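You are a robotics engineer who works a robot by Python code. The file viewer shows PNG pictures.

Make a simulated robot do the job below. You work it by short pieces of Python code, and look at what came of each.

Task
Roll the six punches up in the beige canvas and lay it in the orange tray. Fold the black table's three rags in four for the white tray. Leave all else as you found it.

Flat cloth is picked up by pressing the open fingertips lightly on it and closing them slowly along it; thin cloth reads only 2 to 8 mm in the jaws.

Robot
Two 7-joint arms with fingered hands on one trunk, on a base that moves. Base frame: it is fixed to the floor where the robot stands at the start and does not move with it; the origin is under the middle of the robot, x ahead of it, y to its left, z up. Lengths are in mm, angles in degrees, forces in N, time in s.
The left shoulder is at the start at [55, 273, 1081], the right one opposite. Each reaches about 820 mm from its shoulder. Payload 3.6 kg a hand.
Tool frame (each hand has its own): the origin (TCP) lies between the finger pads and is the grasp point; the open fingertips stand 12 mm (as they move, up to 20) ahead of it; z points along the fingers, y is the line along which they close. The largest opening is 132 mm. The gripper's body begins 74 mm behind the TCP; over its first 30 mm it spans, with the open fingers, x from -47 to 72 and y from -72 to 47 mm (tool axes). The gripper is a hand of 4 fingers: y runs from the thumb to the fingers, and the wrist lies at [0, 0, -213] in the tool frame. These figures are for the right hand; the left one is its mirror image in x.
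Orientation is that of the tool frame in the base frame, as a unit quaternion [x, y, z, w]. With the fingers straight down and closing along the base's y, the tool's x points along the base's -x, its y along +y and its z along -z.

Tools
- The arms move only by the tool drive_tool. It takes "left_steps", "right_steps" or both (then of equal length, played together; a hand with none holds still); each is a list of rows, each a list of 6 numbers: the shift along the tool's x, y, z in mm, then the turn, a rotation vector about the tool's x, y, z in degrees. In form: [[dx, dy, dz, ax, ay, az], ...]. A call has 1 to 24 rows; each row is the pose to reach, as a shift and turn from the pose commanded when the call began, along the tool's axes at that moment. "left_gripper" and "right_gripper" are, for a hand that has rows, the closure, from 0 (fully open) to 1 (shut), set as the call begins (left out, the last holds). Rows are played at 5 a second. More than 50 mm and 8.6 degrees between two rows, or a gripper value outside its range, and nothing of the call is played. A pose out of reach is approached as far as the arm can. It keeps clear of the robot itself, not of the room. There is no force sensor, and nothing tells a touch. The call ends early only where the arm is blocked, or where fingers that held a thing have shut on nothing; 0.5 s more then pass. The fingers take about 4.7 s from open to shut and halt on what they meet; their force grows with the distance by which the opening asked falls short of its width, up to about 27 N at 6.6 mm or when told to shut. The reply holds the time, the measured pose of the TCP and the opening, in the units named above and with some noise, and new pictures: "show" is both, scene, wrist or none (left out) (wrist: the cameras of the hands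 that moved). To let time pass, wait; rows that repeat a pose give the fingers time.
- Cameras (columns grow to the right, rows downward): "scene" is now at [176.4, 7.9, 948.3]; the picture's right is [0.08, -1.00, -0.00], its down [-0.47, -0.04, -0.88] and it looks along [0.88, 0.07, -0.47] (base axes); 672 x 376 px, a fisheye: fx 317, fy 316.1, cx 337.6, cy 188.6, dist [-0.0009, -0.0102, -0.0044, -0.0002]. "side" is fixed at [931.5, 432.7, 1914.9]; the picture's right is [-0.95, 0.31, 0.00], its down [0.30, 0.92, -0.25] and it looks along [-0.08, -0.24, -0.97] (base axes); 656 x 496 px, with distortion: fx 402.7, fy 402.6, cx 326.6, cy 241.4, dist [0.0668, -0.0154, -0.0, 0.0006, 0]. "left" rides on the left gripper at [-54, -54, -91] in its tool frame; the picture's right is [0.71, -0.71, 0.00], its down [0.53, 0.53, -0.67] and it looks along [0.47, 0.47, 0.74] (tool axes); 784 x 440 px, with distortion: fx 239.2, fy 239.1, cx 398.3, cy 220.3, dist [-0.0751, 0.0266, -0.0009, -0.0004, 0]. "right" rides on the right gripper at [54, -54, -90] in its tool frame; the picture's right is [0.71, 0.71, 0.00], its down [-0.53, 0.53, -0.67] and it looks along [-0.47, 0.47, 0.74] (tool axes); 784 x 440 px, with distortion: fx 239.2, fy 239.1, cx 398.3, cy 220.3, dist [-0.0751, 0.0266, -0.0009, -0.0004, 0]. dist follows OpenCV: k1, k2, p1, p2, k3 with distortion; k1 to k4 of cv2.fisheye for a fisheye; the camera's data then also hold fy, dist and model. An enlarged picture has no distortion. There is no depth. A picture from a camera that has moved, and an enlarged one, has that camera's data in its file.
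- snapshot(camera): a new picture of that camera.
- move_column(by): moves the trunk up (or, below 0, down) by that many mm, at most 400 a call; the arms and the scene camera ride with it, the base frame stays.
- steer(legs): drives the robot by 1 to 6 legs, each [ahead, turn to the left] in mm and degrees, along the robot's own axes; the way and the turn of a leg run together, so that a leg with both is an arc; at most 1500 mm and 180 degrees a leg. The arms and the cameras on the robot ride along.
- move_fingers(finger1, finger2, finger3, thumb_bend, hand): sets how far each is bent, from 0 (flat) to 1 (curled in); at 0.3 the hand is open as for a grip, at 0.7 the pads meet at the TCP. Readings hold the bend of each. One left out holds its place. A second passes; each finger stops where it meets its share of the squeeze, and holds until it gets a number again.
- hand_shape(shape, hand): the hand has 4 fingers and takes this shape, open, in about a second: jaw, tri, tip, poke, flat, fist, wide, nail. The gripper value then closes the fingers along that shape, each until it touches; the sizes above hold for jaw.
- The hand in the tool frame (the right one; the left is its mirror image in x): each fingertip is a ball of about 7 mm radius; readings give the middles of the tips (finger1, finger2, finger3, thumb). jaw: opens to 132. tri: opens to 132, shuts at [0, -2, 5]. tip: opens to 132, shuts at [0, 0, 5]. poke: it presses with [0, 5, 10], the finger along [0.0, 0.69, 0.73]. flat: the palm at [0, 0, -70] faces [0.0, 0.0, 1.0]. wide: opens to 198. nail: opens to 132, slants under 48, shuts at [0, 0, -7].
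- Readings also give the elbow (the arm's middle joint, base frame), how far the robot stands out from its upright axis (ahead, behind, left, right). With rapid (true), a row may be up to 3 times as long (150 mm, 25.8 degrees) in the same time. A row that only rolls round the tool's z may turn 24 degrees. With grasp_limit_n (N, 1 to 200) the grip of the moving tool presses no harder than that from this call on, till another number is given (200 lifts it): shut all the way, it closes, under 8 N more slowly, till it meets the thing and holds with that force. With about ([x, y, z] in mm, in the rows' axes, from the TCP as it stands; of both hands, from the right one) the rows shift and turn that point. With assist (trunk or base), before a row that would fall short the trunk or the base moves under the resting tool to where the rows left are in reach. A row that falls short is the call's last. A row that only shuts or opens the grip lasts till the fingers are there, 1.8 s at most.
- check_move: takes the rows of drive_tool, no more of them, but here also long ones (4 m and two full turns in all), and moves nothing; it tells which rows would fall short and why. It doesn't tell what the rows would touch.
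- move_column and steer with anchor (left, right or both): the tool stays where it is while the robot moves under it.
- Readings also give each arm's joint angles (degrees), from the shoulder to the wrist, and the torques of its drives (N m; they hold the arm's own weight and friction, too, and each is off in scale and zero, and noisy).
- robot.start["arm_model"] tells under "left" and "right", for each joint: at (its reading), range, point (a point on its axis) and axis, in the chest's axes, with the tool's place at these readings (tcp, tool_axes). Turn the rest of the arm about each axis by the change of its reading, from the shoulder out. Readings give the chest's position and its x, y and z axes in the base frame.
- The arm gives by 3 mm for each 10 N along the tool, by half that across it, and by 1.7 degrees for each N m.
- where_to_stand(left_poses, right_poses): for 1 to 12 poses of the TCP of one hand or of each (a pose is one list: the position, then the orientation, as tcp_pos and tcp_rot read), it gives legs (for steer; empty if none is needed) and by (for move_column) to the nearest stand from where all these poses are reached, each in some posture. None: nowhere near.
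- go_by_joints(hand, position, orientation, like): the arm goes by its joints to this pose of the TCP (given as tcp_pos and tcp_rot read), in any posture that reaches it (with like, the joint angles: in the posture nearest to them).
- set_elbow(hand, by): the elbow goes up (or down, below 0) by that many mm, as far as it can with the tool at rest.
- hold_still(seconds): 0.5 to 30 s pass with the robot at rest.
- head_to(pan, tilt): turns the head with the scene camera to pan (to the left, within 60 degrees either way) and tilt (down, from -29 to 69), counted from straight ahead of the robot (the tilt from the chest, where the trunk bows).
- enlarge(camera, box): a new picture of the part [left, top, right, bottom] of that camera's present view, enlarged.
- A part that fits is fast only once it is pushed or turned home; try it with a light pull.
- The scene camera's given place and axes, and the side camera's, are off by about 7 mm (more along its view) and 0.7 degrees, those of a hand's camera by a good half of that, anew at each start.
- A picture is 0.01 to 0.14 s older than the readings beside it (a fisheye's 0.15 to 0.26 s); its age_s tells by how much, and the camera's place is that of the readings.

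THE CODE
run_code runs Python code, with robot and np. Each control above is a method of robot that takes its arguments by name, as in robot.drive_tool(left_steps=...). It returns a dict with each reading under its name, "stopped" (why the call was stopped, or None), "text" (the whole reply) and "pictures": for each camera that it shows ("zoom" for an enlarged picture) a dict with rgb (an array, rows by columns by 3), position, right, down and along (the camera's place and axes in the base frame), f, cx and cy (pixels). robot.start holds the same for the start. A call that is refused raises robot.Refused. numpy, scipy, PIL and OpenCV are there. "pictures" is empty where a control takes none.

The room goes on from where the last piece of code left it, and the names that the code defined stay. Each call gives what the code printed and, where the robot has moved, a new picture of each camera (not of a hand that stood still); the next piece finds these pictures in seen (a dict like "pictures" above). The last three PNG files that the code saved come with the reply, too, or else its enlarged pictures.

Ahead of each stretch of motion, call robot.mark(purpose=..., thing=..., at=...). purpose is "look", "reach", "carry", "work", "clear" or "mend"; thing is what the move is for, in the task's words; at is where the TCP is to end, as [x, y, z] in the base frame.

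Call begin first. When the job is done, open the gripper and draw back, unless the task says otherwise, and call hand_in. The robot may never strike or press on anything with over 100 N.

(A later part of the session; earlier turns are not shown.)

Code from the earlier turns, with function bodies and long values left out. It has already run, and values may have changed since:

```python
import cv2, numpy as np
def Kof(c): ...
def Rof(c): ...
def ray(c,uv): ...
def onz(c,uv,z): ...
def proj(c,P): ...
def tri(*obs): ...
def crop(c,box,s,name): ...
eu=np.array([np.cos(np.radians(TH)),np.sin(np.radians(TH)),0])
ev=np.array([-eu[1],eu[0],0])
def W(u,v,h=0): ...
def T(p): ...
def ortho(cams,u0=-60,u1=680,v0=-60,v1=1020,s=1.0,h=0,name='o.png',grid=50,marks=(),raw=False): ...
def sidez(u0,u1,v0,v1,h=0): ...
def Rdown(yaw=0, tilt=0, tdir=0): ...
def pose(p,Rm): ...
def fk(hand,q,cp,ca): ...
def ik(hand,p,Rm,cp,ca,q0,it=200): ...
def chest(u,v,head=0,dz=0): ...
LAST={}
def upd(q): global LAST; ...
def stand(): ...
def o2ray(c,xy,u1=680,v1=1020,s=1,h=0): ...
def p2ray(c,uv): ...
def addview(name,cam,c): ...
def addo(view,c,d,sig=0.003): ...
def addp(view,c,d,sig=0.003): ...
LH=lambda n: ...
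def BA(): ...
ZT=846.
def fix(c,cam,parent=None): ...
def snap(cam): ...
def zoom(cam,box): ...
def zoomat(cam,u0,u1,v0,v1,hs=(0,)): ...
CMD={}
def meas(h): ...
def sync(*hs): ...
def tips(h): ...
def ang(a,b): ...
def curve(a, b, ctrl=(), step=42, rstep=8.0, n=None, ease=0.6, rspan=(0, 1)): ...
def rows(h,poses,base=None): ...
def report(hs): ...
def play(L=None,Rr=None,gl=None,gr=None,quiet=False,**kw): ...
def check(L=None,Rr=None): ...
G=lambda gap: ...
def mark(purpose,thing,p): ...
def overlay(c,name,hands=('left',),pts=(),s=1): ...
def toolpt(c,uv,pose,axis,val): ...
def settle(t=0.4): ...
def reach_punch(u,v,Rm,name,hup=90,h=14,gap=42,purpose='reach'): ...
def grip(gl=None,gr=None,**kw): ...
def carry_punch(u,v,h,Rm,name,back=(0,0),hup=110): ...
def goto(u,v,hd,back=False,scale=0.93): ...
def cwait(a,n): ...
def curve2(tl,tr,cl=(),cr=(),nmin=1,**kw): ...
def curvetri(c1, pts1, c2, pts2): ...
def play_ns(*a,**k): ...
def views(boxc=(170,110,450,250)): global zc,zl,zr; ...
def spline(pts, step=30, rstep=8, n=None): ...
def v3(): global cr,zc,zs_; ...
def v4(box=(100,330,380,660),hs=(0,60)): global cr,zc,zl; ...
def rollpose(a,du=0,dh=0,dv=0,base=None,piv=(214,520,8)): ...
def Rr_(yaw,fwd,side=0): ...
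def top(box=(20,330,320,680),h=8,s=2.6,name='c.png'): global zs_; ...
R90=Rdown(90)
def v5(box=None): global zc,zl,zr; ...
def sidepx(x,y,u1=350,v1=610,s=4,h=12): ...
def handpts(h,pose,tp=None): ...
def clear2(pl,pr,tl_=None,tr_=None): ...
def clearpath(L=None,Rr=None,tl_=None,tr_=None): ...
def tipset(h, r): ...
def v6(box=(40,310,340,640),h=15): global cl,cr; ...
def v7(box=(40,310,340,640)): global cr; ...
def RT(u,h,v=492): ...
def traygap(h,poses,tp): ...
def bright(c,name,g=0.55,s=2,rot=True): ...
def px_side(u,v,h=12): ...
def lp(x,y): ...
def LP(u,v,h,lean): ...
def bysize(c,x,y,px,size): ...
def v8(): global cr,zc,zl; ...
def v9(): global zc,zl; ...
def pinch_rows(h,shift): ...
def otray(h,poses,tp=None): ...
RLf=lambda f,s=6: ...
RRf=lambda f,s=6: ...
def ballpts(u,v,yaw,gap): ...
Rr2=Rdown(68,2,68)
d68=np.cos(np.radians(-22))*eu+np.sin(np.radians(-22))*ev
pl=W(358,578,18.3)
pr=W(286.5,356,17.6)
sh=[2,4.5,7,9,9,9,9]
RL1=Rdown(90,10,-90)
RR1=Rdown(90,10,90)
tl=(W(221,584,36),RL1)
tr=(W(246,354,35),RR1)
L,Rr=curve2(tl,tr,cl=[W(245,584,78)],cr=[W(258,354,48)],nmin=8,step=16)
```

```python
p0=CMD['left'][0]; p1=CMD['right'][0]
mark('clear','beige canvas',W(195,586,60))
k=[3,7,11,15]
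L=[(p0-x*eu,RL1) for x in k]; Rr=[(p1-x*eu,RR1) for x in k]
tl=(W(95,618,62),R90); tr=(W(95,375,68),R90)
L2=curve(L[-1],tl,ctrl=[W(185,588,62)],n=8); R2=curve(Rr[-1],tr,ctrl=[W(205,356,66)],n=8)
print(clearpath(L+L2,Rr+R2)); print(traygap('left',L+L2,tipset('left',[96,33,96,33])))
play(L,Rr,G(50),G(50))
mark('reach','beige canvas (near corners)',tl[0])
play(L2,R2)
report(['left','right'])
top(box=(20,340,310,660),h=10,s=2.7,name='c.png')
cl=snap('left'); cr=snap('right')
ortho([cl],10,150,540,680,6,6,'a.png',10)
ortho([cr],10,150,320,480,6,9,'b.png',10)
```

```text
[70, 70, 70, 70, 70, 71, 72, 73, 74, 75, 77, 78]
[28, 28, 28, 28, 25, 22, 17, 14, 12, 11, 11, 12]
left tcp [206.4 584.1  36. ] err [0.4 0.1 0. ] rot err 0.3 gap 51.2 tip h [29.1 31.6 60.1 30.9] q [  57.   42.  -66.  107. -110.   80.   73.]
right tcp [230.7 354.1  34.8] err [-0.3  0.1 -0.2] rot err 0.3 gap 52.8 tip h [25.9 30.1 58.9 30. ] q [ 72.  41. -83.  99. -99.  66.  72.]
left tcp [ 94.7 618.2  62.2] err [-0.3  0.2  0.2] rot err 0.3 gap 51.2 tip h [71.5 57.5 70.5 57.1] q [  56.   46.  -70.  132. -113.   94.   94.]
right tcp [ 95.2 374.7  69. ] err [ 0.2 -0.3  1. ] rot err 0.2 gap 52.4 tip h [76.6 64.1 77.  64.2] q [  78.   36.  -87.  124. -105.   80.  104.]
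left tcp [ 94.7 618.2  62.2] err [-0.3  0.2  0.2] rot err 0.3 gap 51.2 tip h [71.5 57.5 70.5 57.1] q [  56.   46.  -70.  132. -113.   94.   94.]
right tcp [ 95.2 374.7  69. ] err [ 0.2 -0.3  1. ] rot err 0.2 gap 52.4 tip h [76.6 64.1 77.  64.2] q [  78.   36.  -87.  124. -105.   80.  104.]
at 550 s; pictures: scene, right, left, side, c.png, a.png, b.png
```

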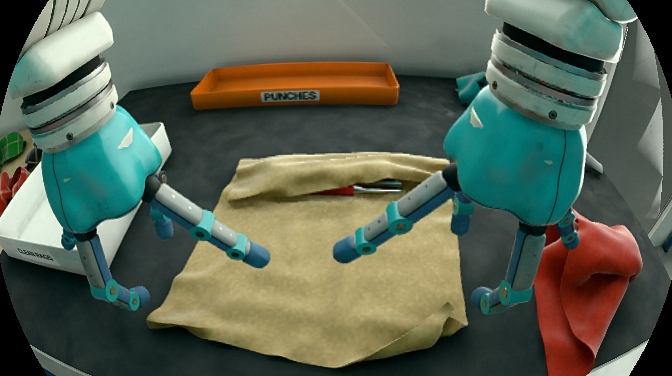

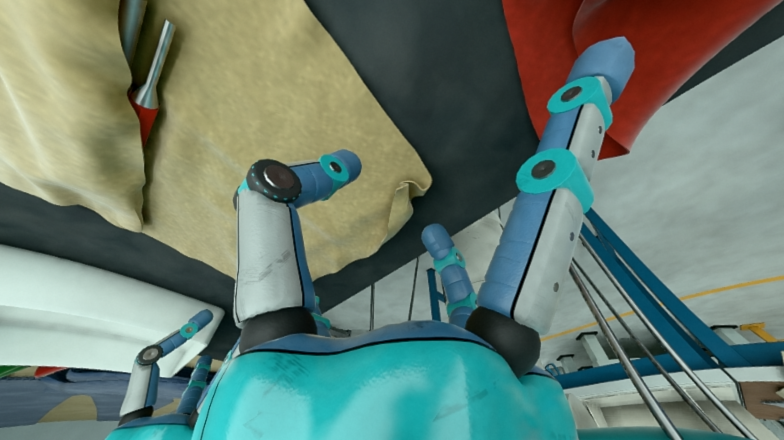

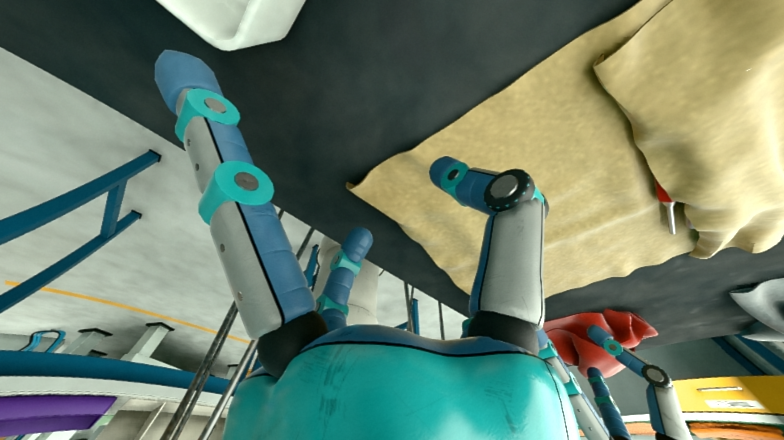

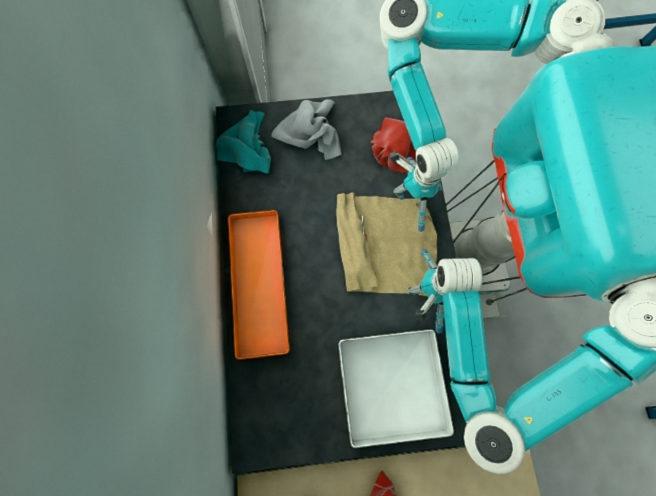

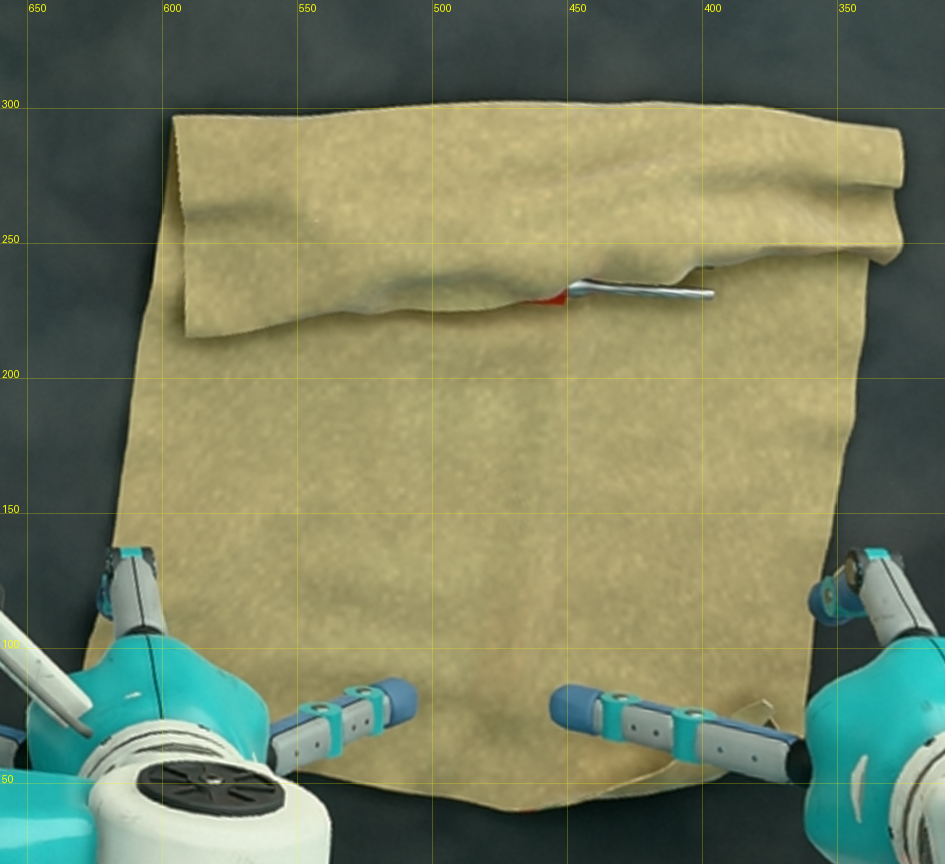

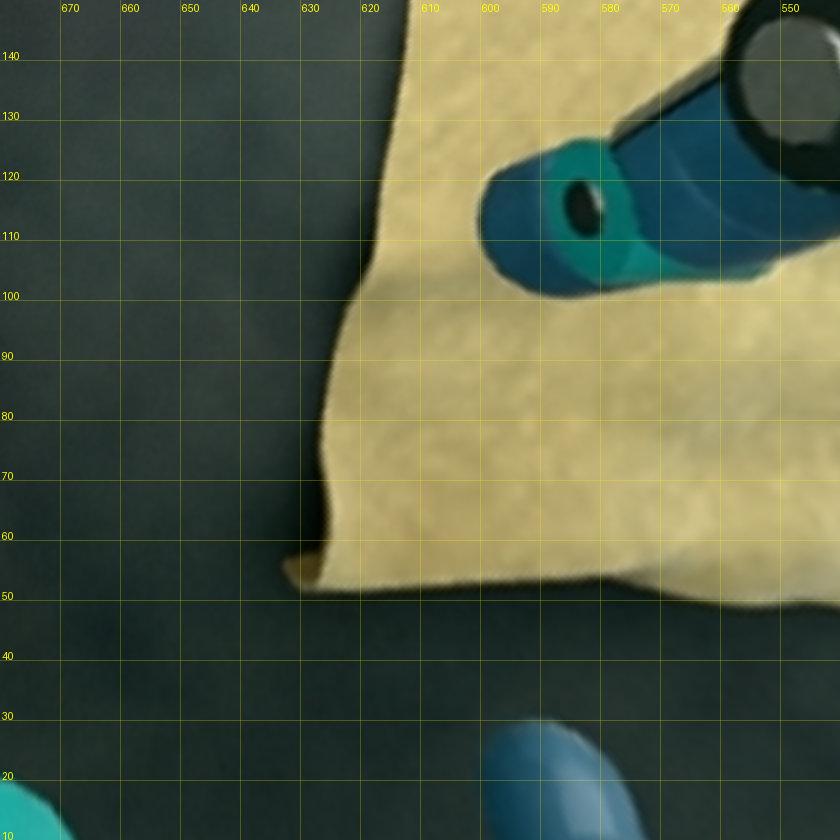

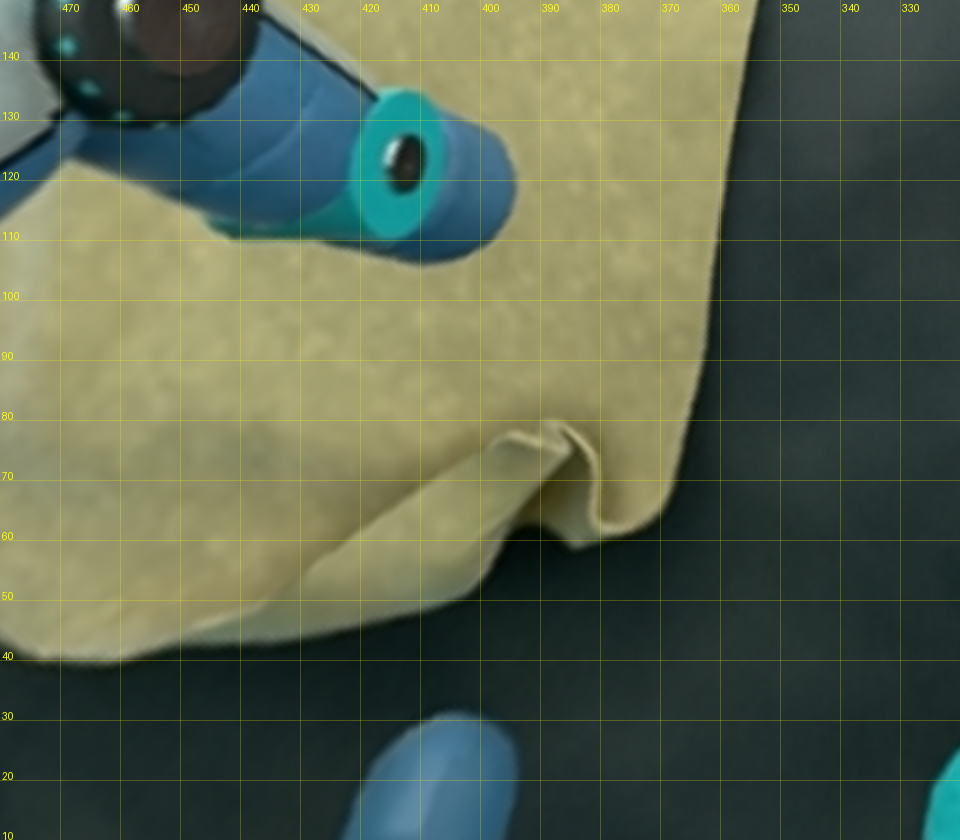

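```python
pl=W(72,610,14.2); pr=W(69,389,16.5)
mark('reach','beige canvas (near corners)',pl)
L,Rr=curve2((pl,R90),(pr,R90),cl=[W(72,610,48)],cr=[W(69,389,52)],nmin=6)
print(clearpath(L,Rr),traygap('left',L,tipset('left',[96,31,96,31])))
play(L+[L[-1]],Rr+[Rr[-1]],G(47),G(38))
sh=[2,4,6,8,8,8,8,8,8]
play([(pl+k*eu,R90) for k in sh],[(pr+0.4*k*eu,R90) for k in sh],1.0,1.0)
report(['left','right']); print(LAST['left_fingertips'],LAST['right_fingertips'])
bright(zoom('left',[330,130,560,290]),'a.png',0.8,1,False)
bright(zoom('right',[240,120,470,280]),'b.png',0.8,1,False)
```

```text
[33, 27, 22, 19, 17, 17] [8, 5, 7, 11, 12, 13]
left tcp [ 72.3 610.5  17.1] err [0.3 0.5 2.9] rot err 0.6 gap 48.0 tip h [21.3 11.9 23.9 11.4] q [  51.   43.  -75.  131. -122.   92.   96.]
right tcp [ 68.8 388.8  16.6] err [-0.2 -0.2  0.1] rot err 0.2 gap 38.8 tip h [21.5 11.9 25.3 11.5] q [  73.   30.  -93.  122. -114.   77.  109.]
left tcp [ 79.5 610.2  15.1] err [-0.5  0.2  0.9] rot err 0.4 gap 8.4 tip h [12.2 17.9 13.1 11.8] q [  52.   43.  -75.  130. -122.   91.   95.]
right tcp [ 71.5 389.8  17.7] err [-0.7  0.8  1.2] rot err 0.3 gap 2.4 tip h [20.5 12.9 20.4 13.2] q [  73.   30.  -92.  122. -114.   77.  109.]
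left tcp [ 79.5 610.2  15.1] err [-0.5  0.2  0.9] rot err 0.4 gap 8.4 tip h [12.2 17.9 13.1 11.8] q [  52.   43.  -75.  130. -122.   91.   95.]
right tcp [ 71.5 389.8  17.7] err [-0.7  0.8  1.2] rot err 0.3 gap 2.4 tip h [20.5 12.9 20.4 13.2] q [  73.   30.  -92.  122. -114.   77.  109.]
[[-80.9, -0.9, 2.7], [-0.4, 1.7, -2.8], [80.9, -0.1, 2.2], [-0.4, -8.9, 3.4]] [[87.9, -0.2, -3.2], [0.3, 8.4, 4.8], [-86.5, -0.2, -2.3], [-0.4, -5.8, 4.5]]
at 554 s; pictures: scene, right, left, side, a.png, b.png
```

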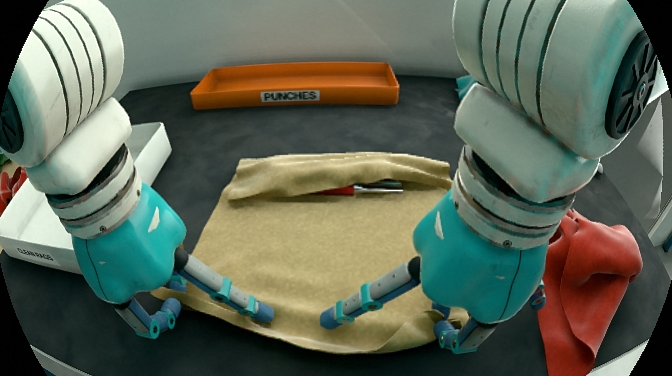

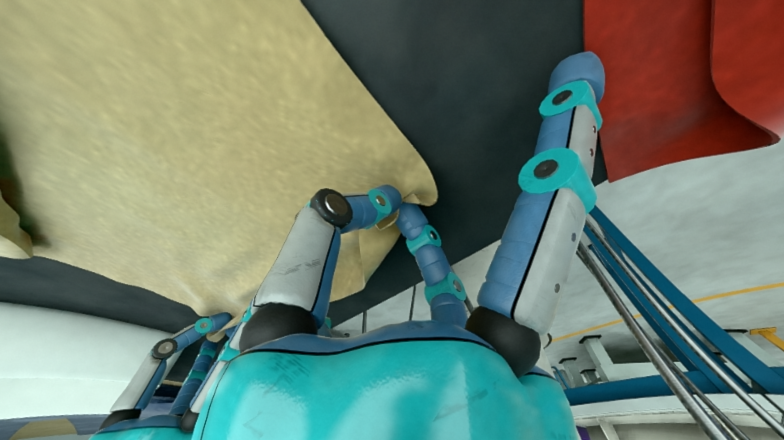

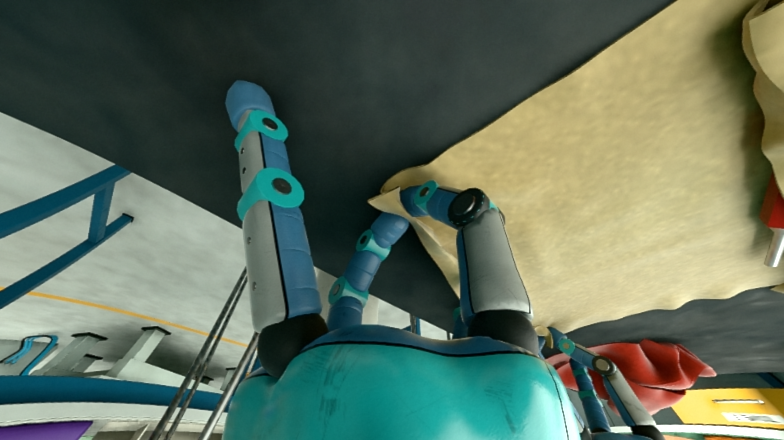

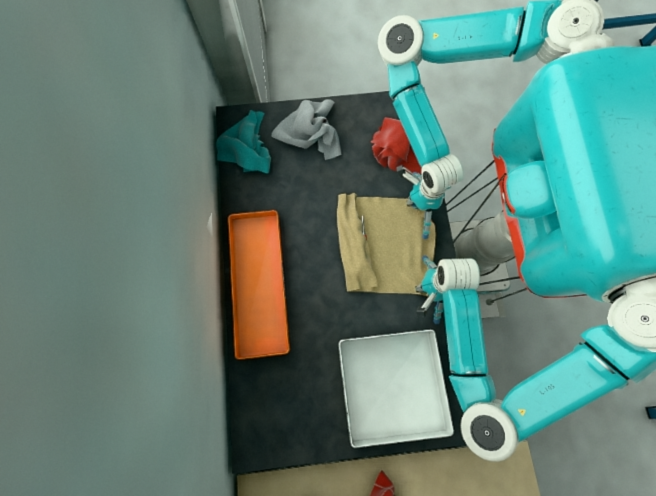

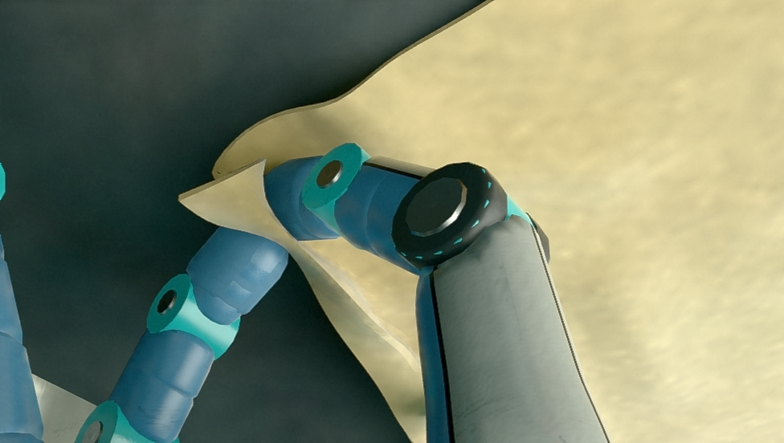

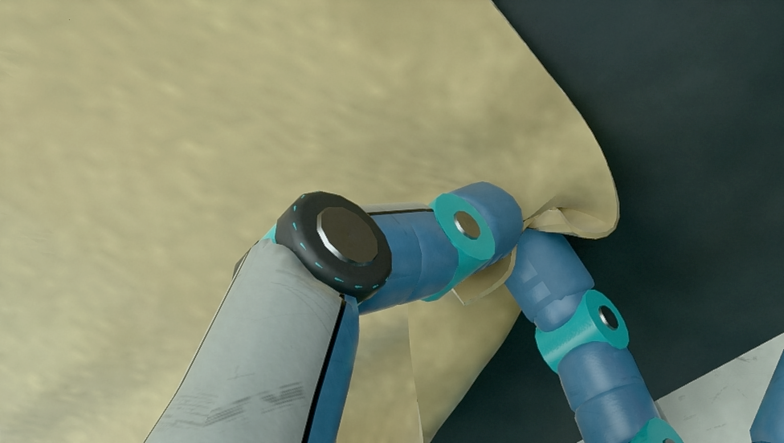

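```python
tl=(W(205,596,138),R90); tr=(W(205,370,140),R90)
L,Rr=curve2(tl,tr,cl=[W(88,610,45)],cr=[W(80,388,45)],nmin=10,step=22)
print(clearpath(L,Rr),traygap('left',L,tipset('left',[81,7,81,7])))
mark('work','beige canvas (wrap the long end over the bundle)',tl[0])
play_ns(L,Rr)
report(['left','right']); print(LAST['left_fingertips'],LAST['right_fingertips'])
cs=snap('scene'); bright(cs,'s.png',0.7,2,False)
bright(snap('left'),'a.png',0.8,2,False)
bright(snap('right'),'b.png',0.8,2,False)
```

```text
[40, 40, 40, 41, 41, 42, 42, 43, 43, 43] [18, 19, 20, 25, 35, 45, 56, 67, 77, 86]
left tcp [204.8 595.7 138.4] err [-0.2 -0.3  0.4] rot err 0.2 gap 7.2 tip h [135.7 139.5 137.4 133.5] q [  68.   42.  -61.  111. -100.   97.   80.]
right tcp [205.7 369.7 140.7] err [ 0.7 -0.3  0.7] rot err 0.2 gap 2.4 tip h [136.7 135.9 137.5 136.2] q [ 85.  40. -79. 106. -91.  83.  82.]
left tcp [204.8 595.7 138.4] err [-0.2 -0.3  0.4] rot err 0.2 gap 7.2 tip h [135.7 139.5 137.4 133.5] q [  68.   42.  -61.  111. -100.   97.   80.]
right tcp [205.7 369.7 140.7] err [ 0.7 -0.3  0.7] rot err 0.2 gap 2.4 tip h [136.7 135.9 137.5 136.2] q [ 85.  40. -79. 106. -91.  83.  82.]
[[-80.9, -0.9, 2.7], [0.8, 0.7, -1.1], [82.1, 0.4, 1.0], [-0.8, -9.0, 4.9]] [[75.8, 0.3, 3.9], [0.3, 8.4, 4.8], [-74.9, 0.3, 3.3], [-0.4, -5.8, 4.5]]
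at 559 s; pictures: scene, right, left, side, s.png, a.png, b.png
```

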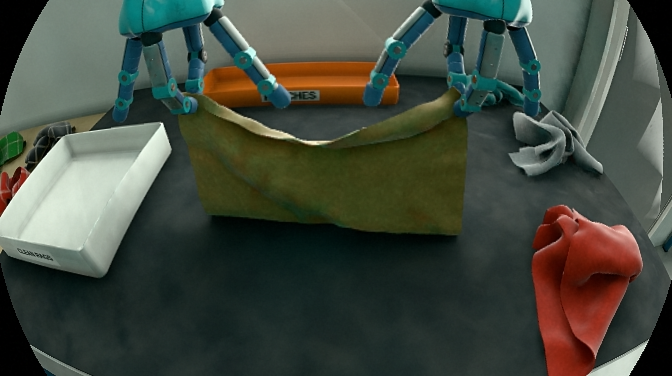

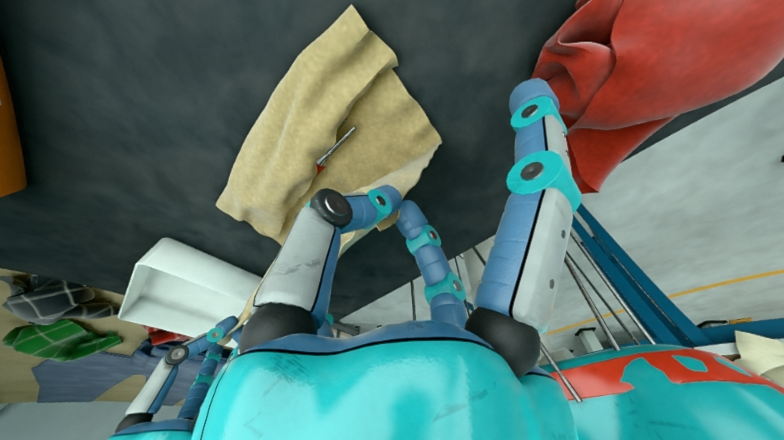

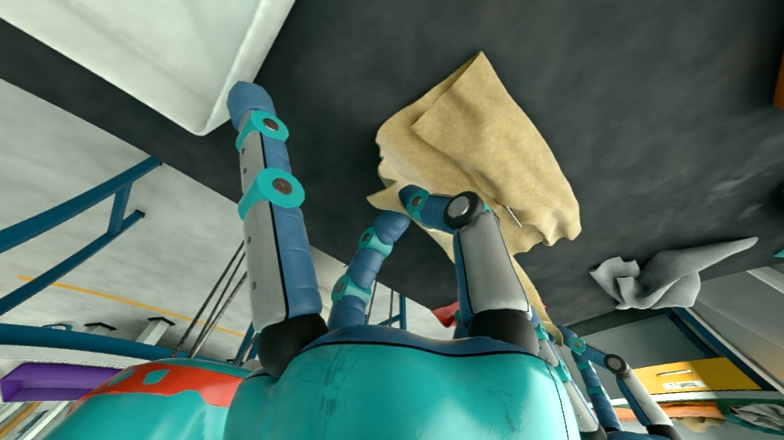

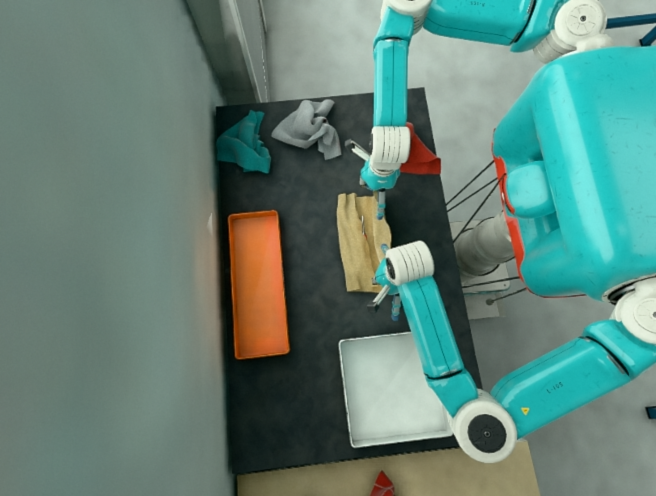

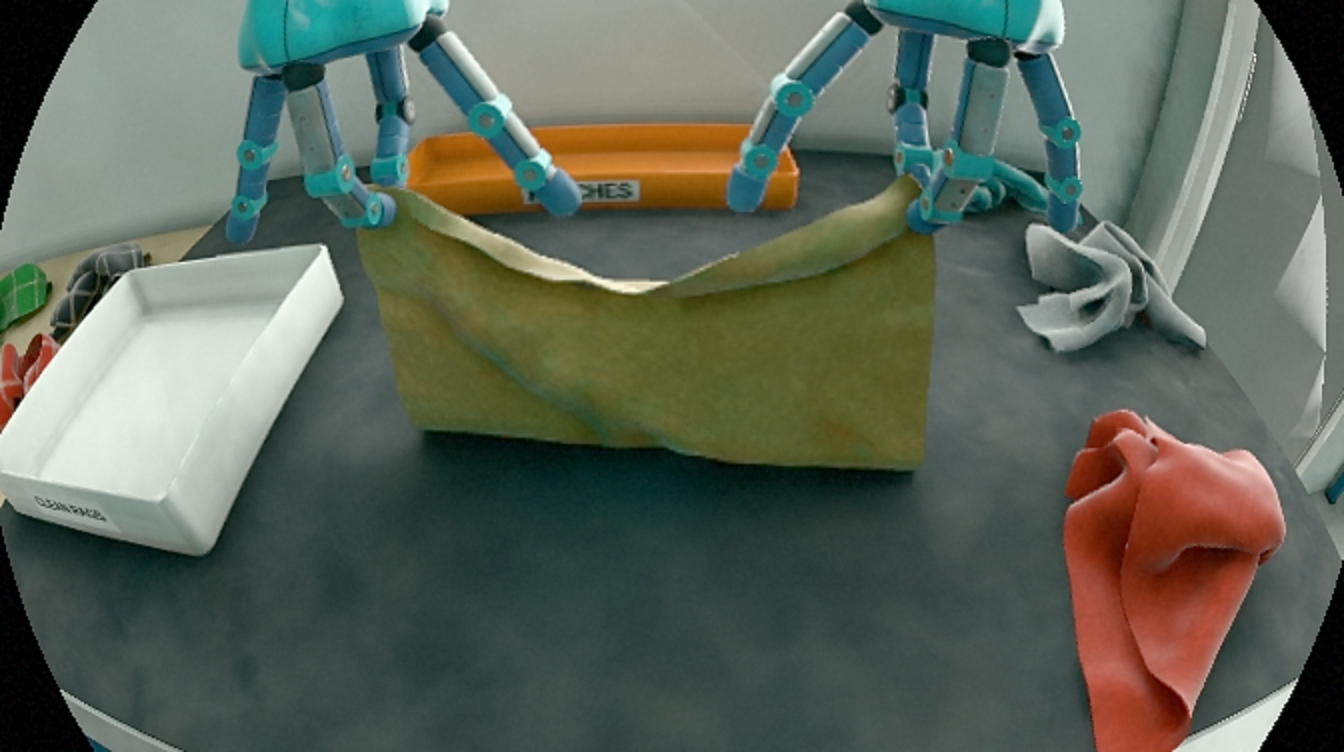

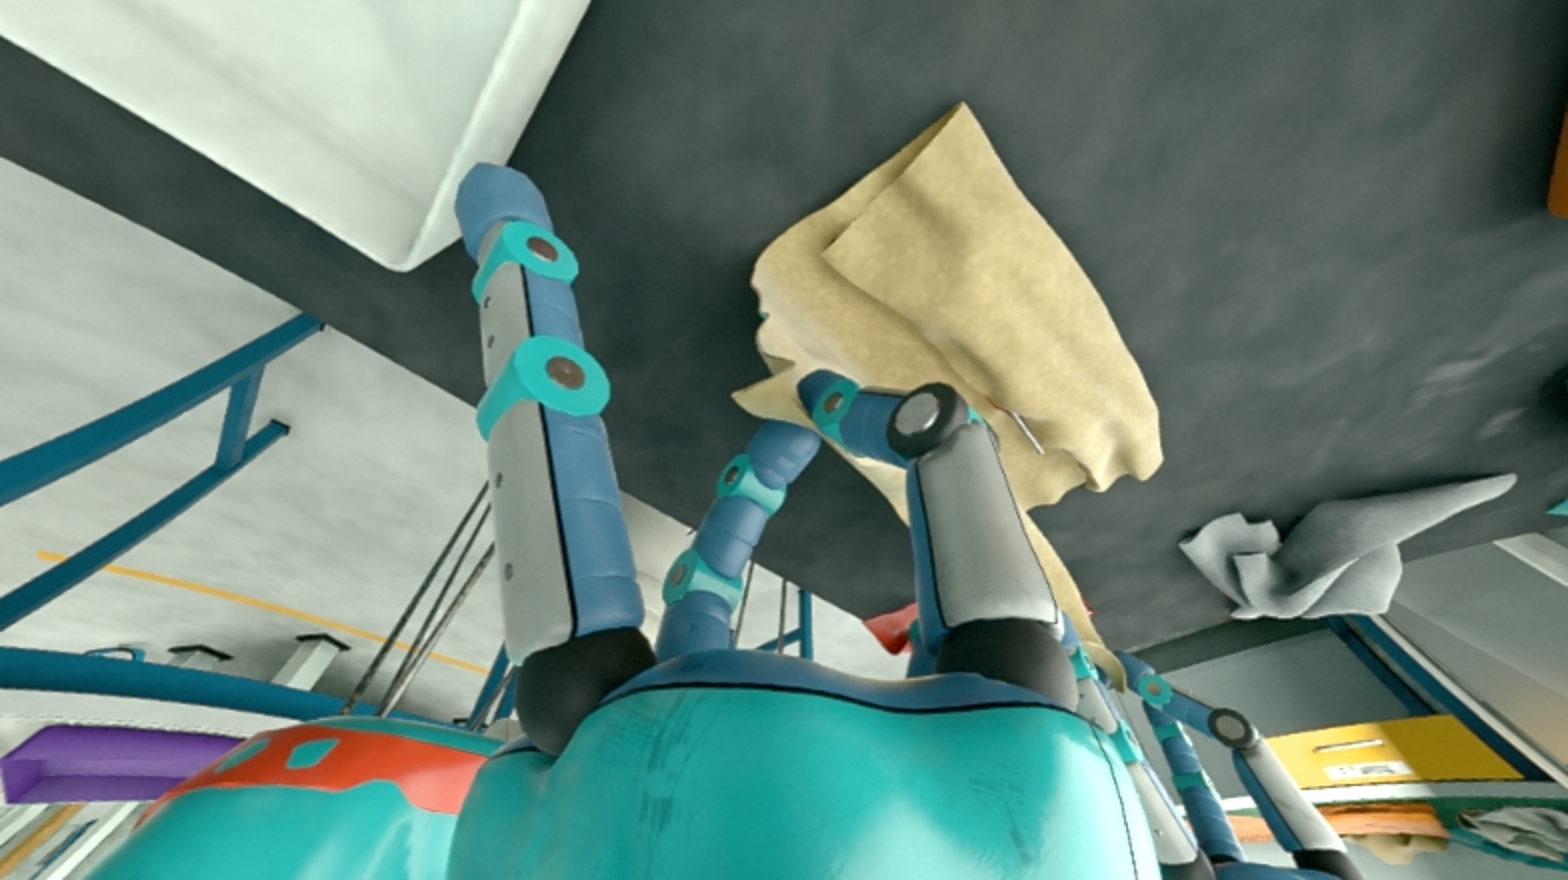

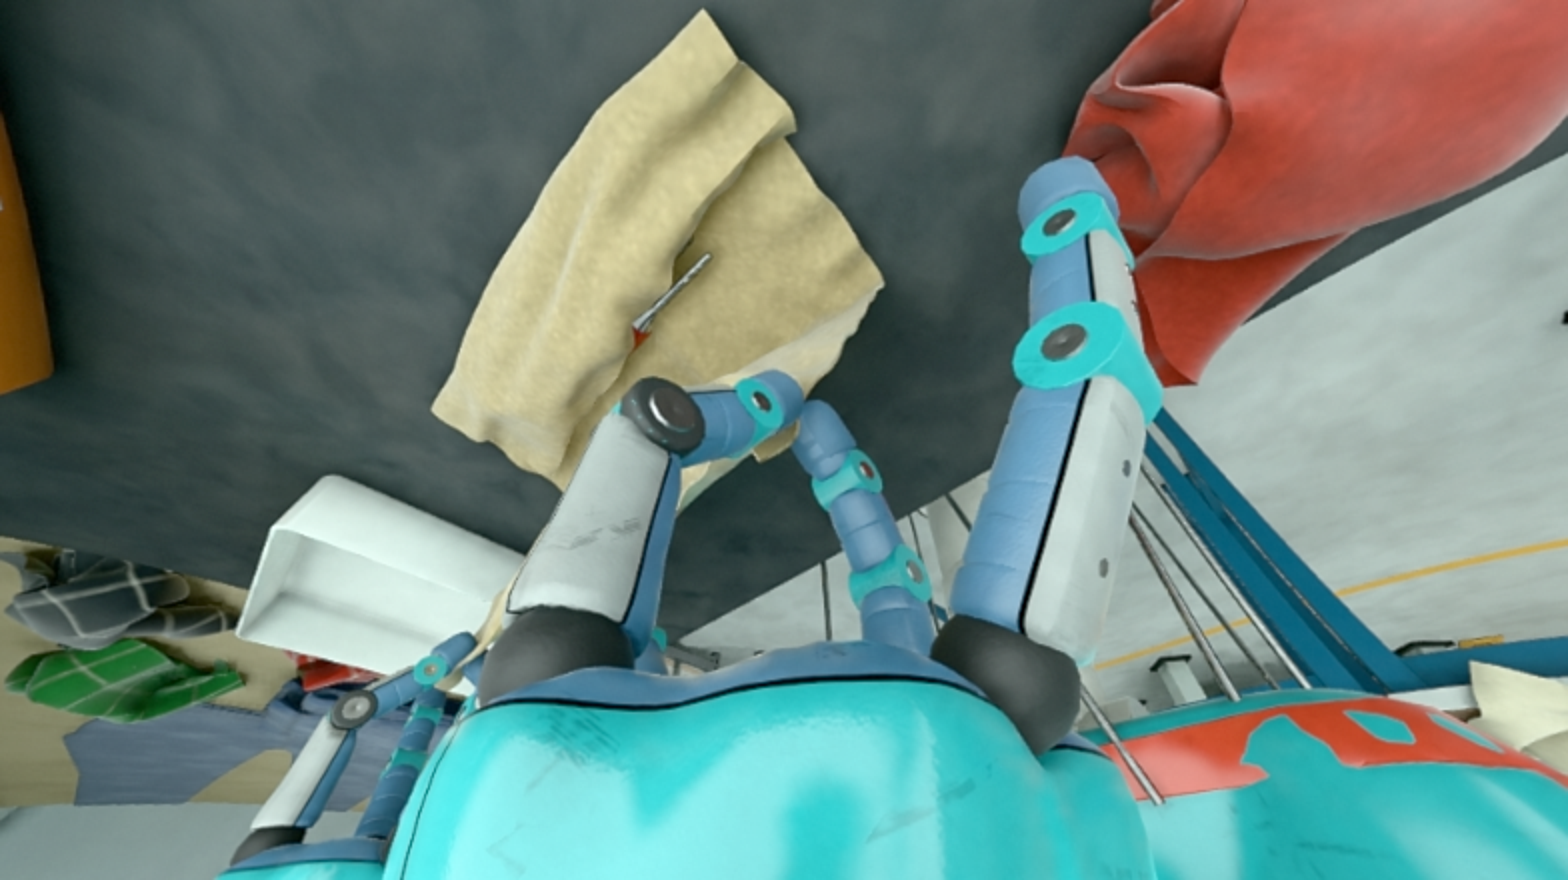

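```python
for px in ((210,215),(320,224),(459,235)):
    print(px,np.round(T(onz(cs,px,ZT+2)),1))
cr=snap('right'); cl=snap('left')
print('R',np.round(T(onz(cr,(441,141),ZT+8)),1),'L',np.round(T(onz(cl,(378,133),ZT+8)),1))
print('scene ref far fold corners', np.round(T(onz(seen['scene'],(150,322),ZT+2)),1))
```

```text
(210, 215) [199.8 609.5   2. ]
(320, 224) [188.4 486.    2. ]
(459, 235) [169.6 341.9   2. ]
R [161.8 353.5   8. ] L [184.6 602.3   8. ]
scene ref far fold corners [ 61.  630.1   2. ]
at 560 s; pictures: none, as the robot has not moved
```

```python
from scipy.interpolate import CubicSpline
from scipy.spatial.transform import Slerp, Rotation as Rot
def thru(h,pts,Rend,n):
    P=np.array([CMD[h][0]]+[W(*p) for p in pts]); t=np.linspace(0,1,len(P)); cs_=CubicSpline(t,P,bc_type='natural')
    sl=Slerp([0,1],Rot.concatenate([CMD[h][1],Rend]))
    return [(cs_(x),sl(x)) for x in np.linspace(0,1,n+1)[1:]]
L=thru('left',[(245,594,160),(300,593,150),(345,592,105),(363,592,55),(366,592,27)],Rdown(90,5,0),15)
Rr=thru('right',[(245,356,192),(315,350,178),(375,347,120),(396,346,60),(399,346,28)],Rdown(90,10,0),15)
check(L,Rr); print(clearpath(L,Rr)); print(otray('right',Rr))
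print([round(np.linalg.norm(a[0]-b[0])) for a,b in zip(L,Rr)])
mark('work','beige canvas (wrap the long end over the bundle)',L[-1][0])
play_ns(L,Rr)
report(['left','right']); print(LAST['left_fingertips'],LAST['right_fingertips'])
top(box=(160,460,290,650),h=12,s=2.8,name='c.png')
bright(zoomat('scene',200,420,320,620,(0,50)),'a.png',0.9,1,False)
```

```text
every row is in reach
left fingertips at the last pose, as now bent (base frame): [[916.0, 392.0, 871.0], [898.0, 313.0, 874.0], [882.0, 231.0, 872.0], [908.0, 311.0, 869.0]]
right fingertips at the last pose, as now bent (base frame): [[866.0, -9.0, 870.0], [874.0, 66.0, 868.0], [897.0, 137.0, 870.0], [886.0, 63.0, 871.0]]
[59, 65, 71, 74, 75, 76, 76, 77, 78, 79, 79, 80, 80, 80, 80]
[234, 236, 233, 222, 204, 181, 154, 126, 99, 76, 56, 41, 30, 22, 16]
[231, 236, 240, 243, 244, 245, 246, 247, 247, 248, 248, 248, 248, 248, 248]
left tcp [366.3 591.8  26.9] err [ 0.3 -0.2 -0.1] rot err 0.3 gap 7.2 tip h [25.  27.9 26.1 22.8] q [  69.   26.  -68.   63. -110.   79.   50.]
right tcp [398.6 346.4  27.2] err [-0.4  0.4 -0.8] rot err 0.3 gap 2.4 tip h [23.5 21.  23.8 24.2] q [  78.   22.  -83.   53. -100.   67.   48.]
left tcp [366.3 591.8  26.9] err [ 0.3 -0.2 -0.1] rot err 0.3 gap 7.2 tip h [25.  27.9 26.1 22.8] q [  69.   26.  -68.   63. -110.   79.   50.]
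right tcp [398.6 346.4  27.2] err [-0.4  0.4 -0.8] rot err 0.3 gap 2.4 tip h [23.5 21.  23.8 24.2] q [  78.   22.  -83.   53. -100.   67.   48.]
[[-82.3, 0.2, 2.0], [0.0, -0.1, -1.0], [83.7, 0.0, 0.7], [-0.8, -9.0, 4.9]] [[75.8, 0.3, 3.9], [0.3, 8.4, 4.8], [-74.9, 0.3, 3.3], [0.5, -4.2, 3.8]]
at 564 s; pictures: scene, right, left, side, c.png, a.png
```

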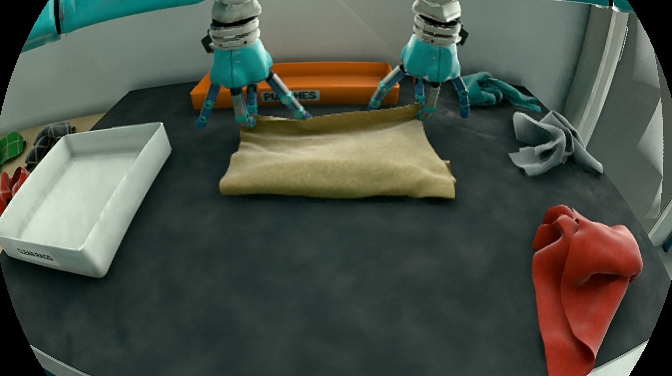

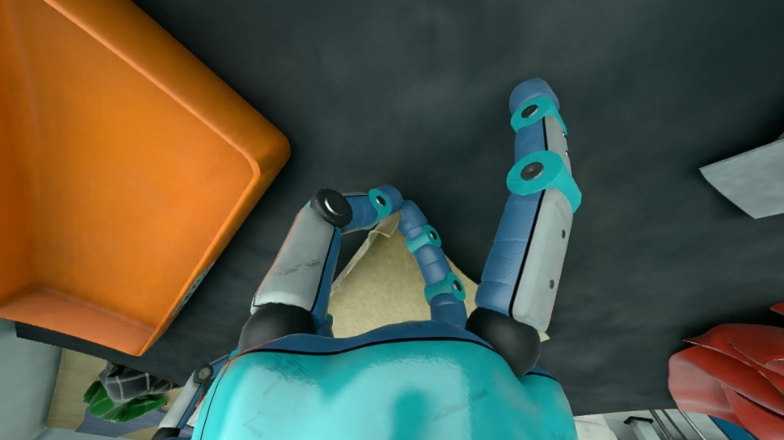

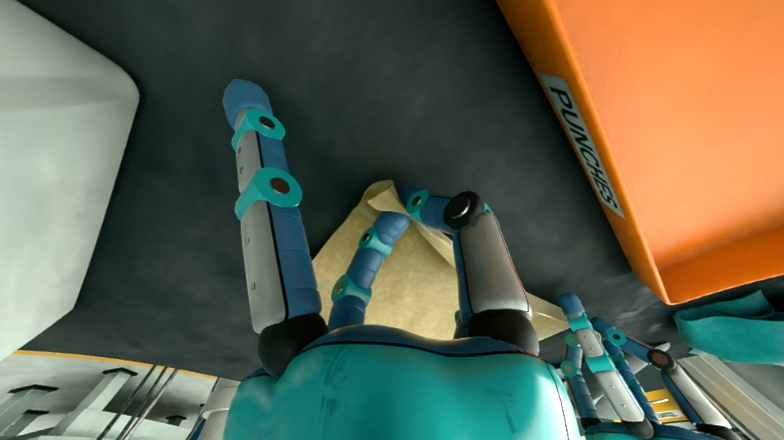

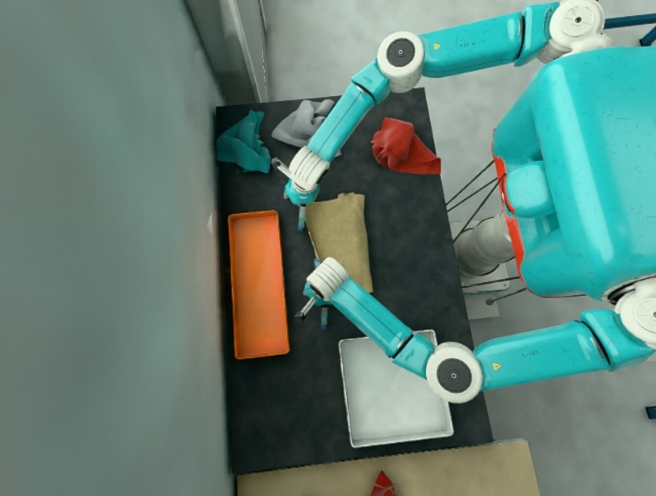

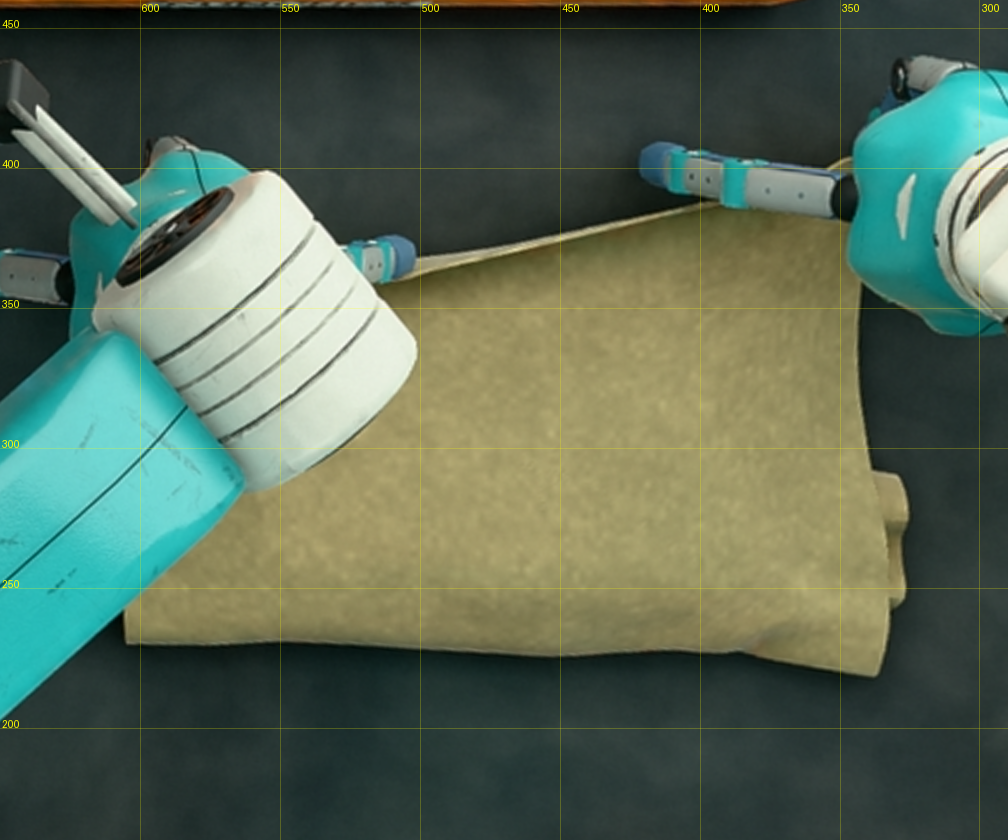

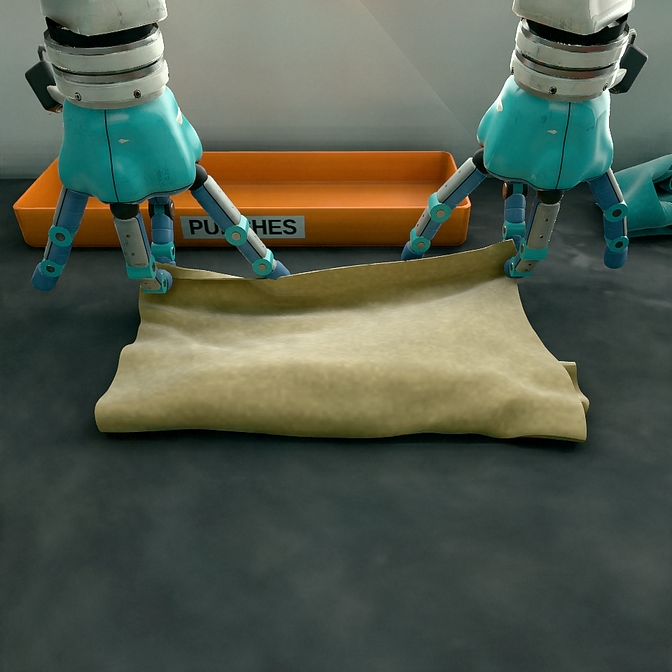

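```python
import io,contextlib
def ok(L=None,Rr=None):
    f=io.StringIO()
    with contextlib.redirect_stdout(f): check(L,Rr)
    return f.getvalue()
for f_,s_ in ((39,8),(45,10),(50,12)):
  for u in (500,510,520,530):
    out=[]
    for h,v,Rx in (('left',622,RLf(f_,s_)),('right',413,RRf(f_,s_))):
        P=curve(CMD[h],(W(u,v,55),Rx),ctrl=[W(430,v,110)],n=10)
        t=ok(P,None) if h=='left' else ok(None,P)
        out.append((h,'OK' if t.startswith('every') else t[:110].replace('\n',' '),otray(h,[P[-1]])))
    print(f_,s_,u,out)
```

```text
39 8 500 [('left', 'OK', [-4]), ('right', 'OK', [-4])]
39 8 510 [('left', 'OK', [-5]), ('right', 'OK', [-5])]
39 8 520 [('left', 'OK', [-5]), ('right', 'OK', [-5])]
39 8 530 [('left', 'OK', [-5]), ('right', 'right hand would fall short: row 10 (row 10: the arm is stretched; short by 16.0 mm and 2.0 degrees; the last ', [-5])]
45 10 500 [('left', 'OK', [-8]), ('right', 'OK', [-8])]
45 10 510 [('left', 'OK', [-10]), ('right', 'OK', [-10])]
45 10 520 [('left', 'OK', [-10]), ('right', 'OK', [-10])]
45 10 530 [('left', 'OK', [-10]), ('right', 'OK', [-10])]
50 12 500 [('left', 'OK', [-9]), ('right', 'OK', [-9])]
50 12 510 [('left', 'OK', [-10]), ('right', 'OK', [-10])]
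50 12 520 [('left', 'OK', [-10]), ('right', 'OK', [-10])]
50 12 530 [('left', 'OK', [-10]), ('right', 'OK', [-10])]
at 564 s; pictures: scene, side
```

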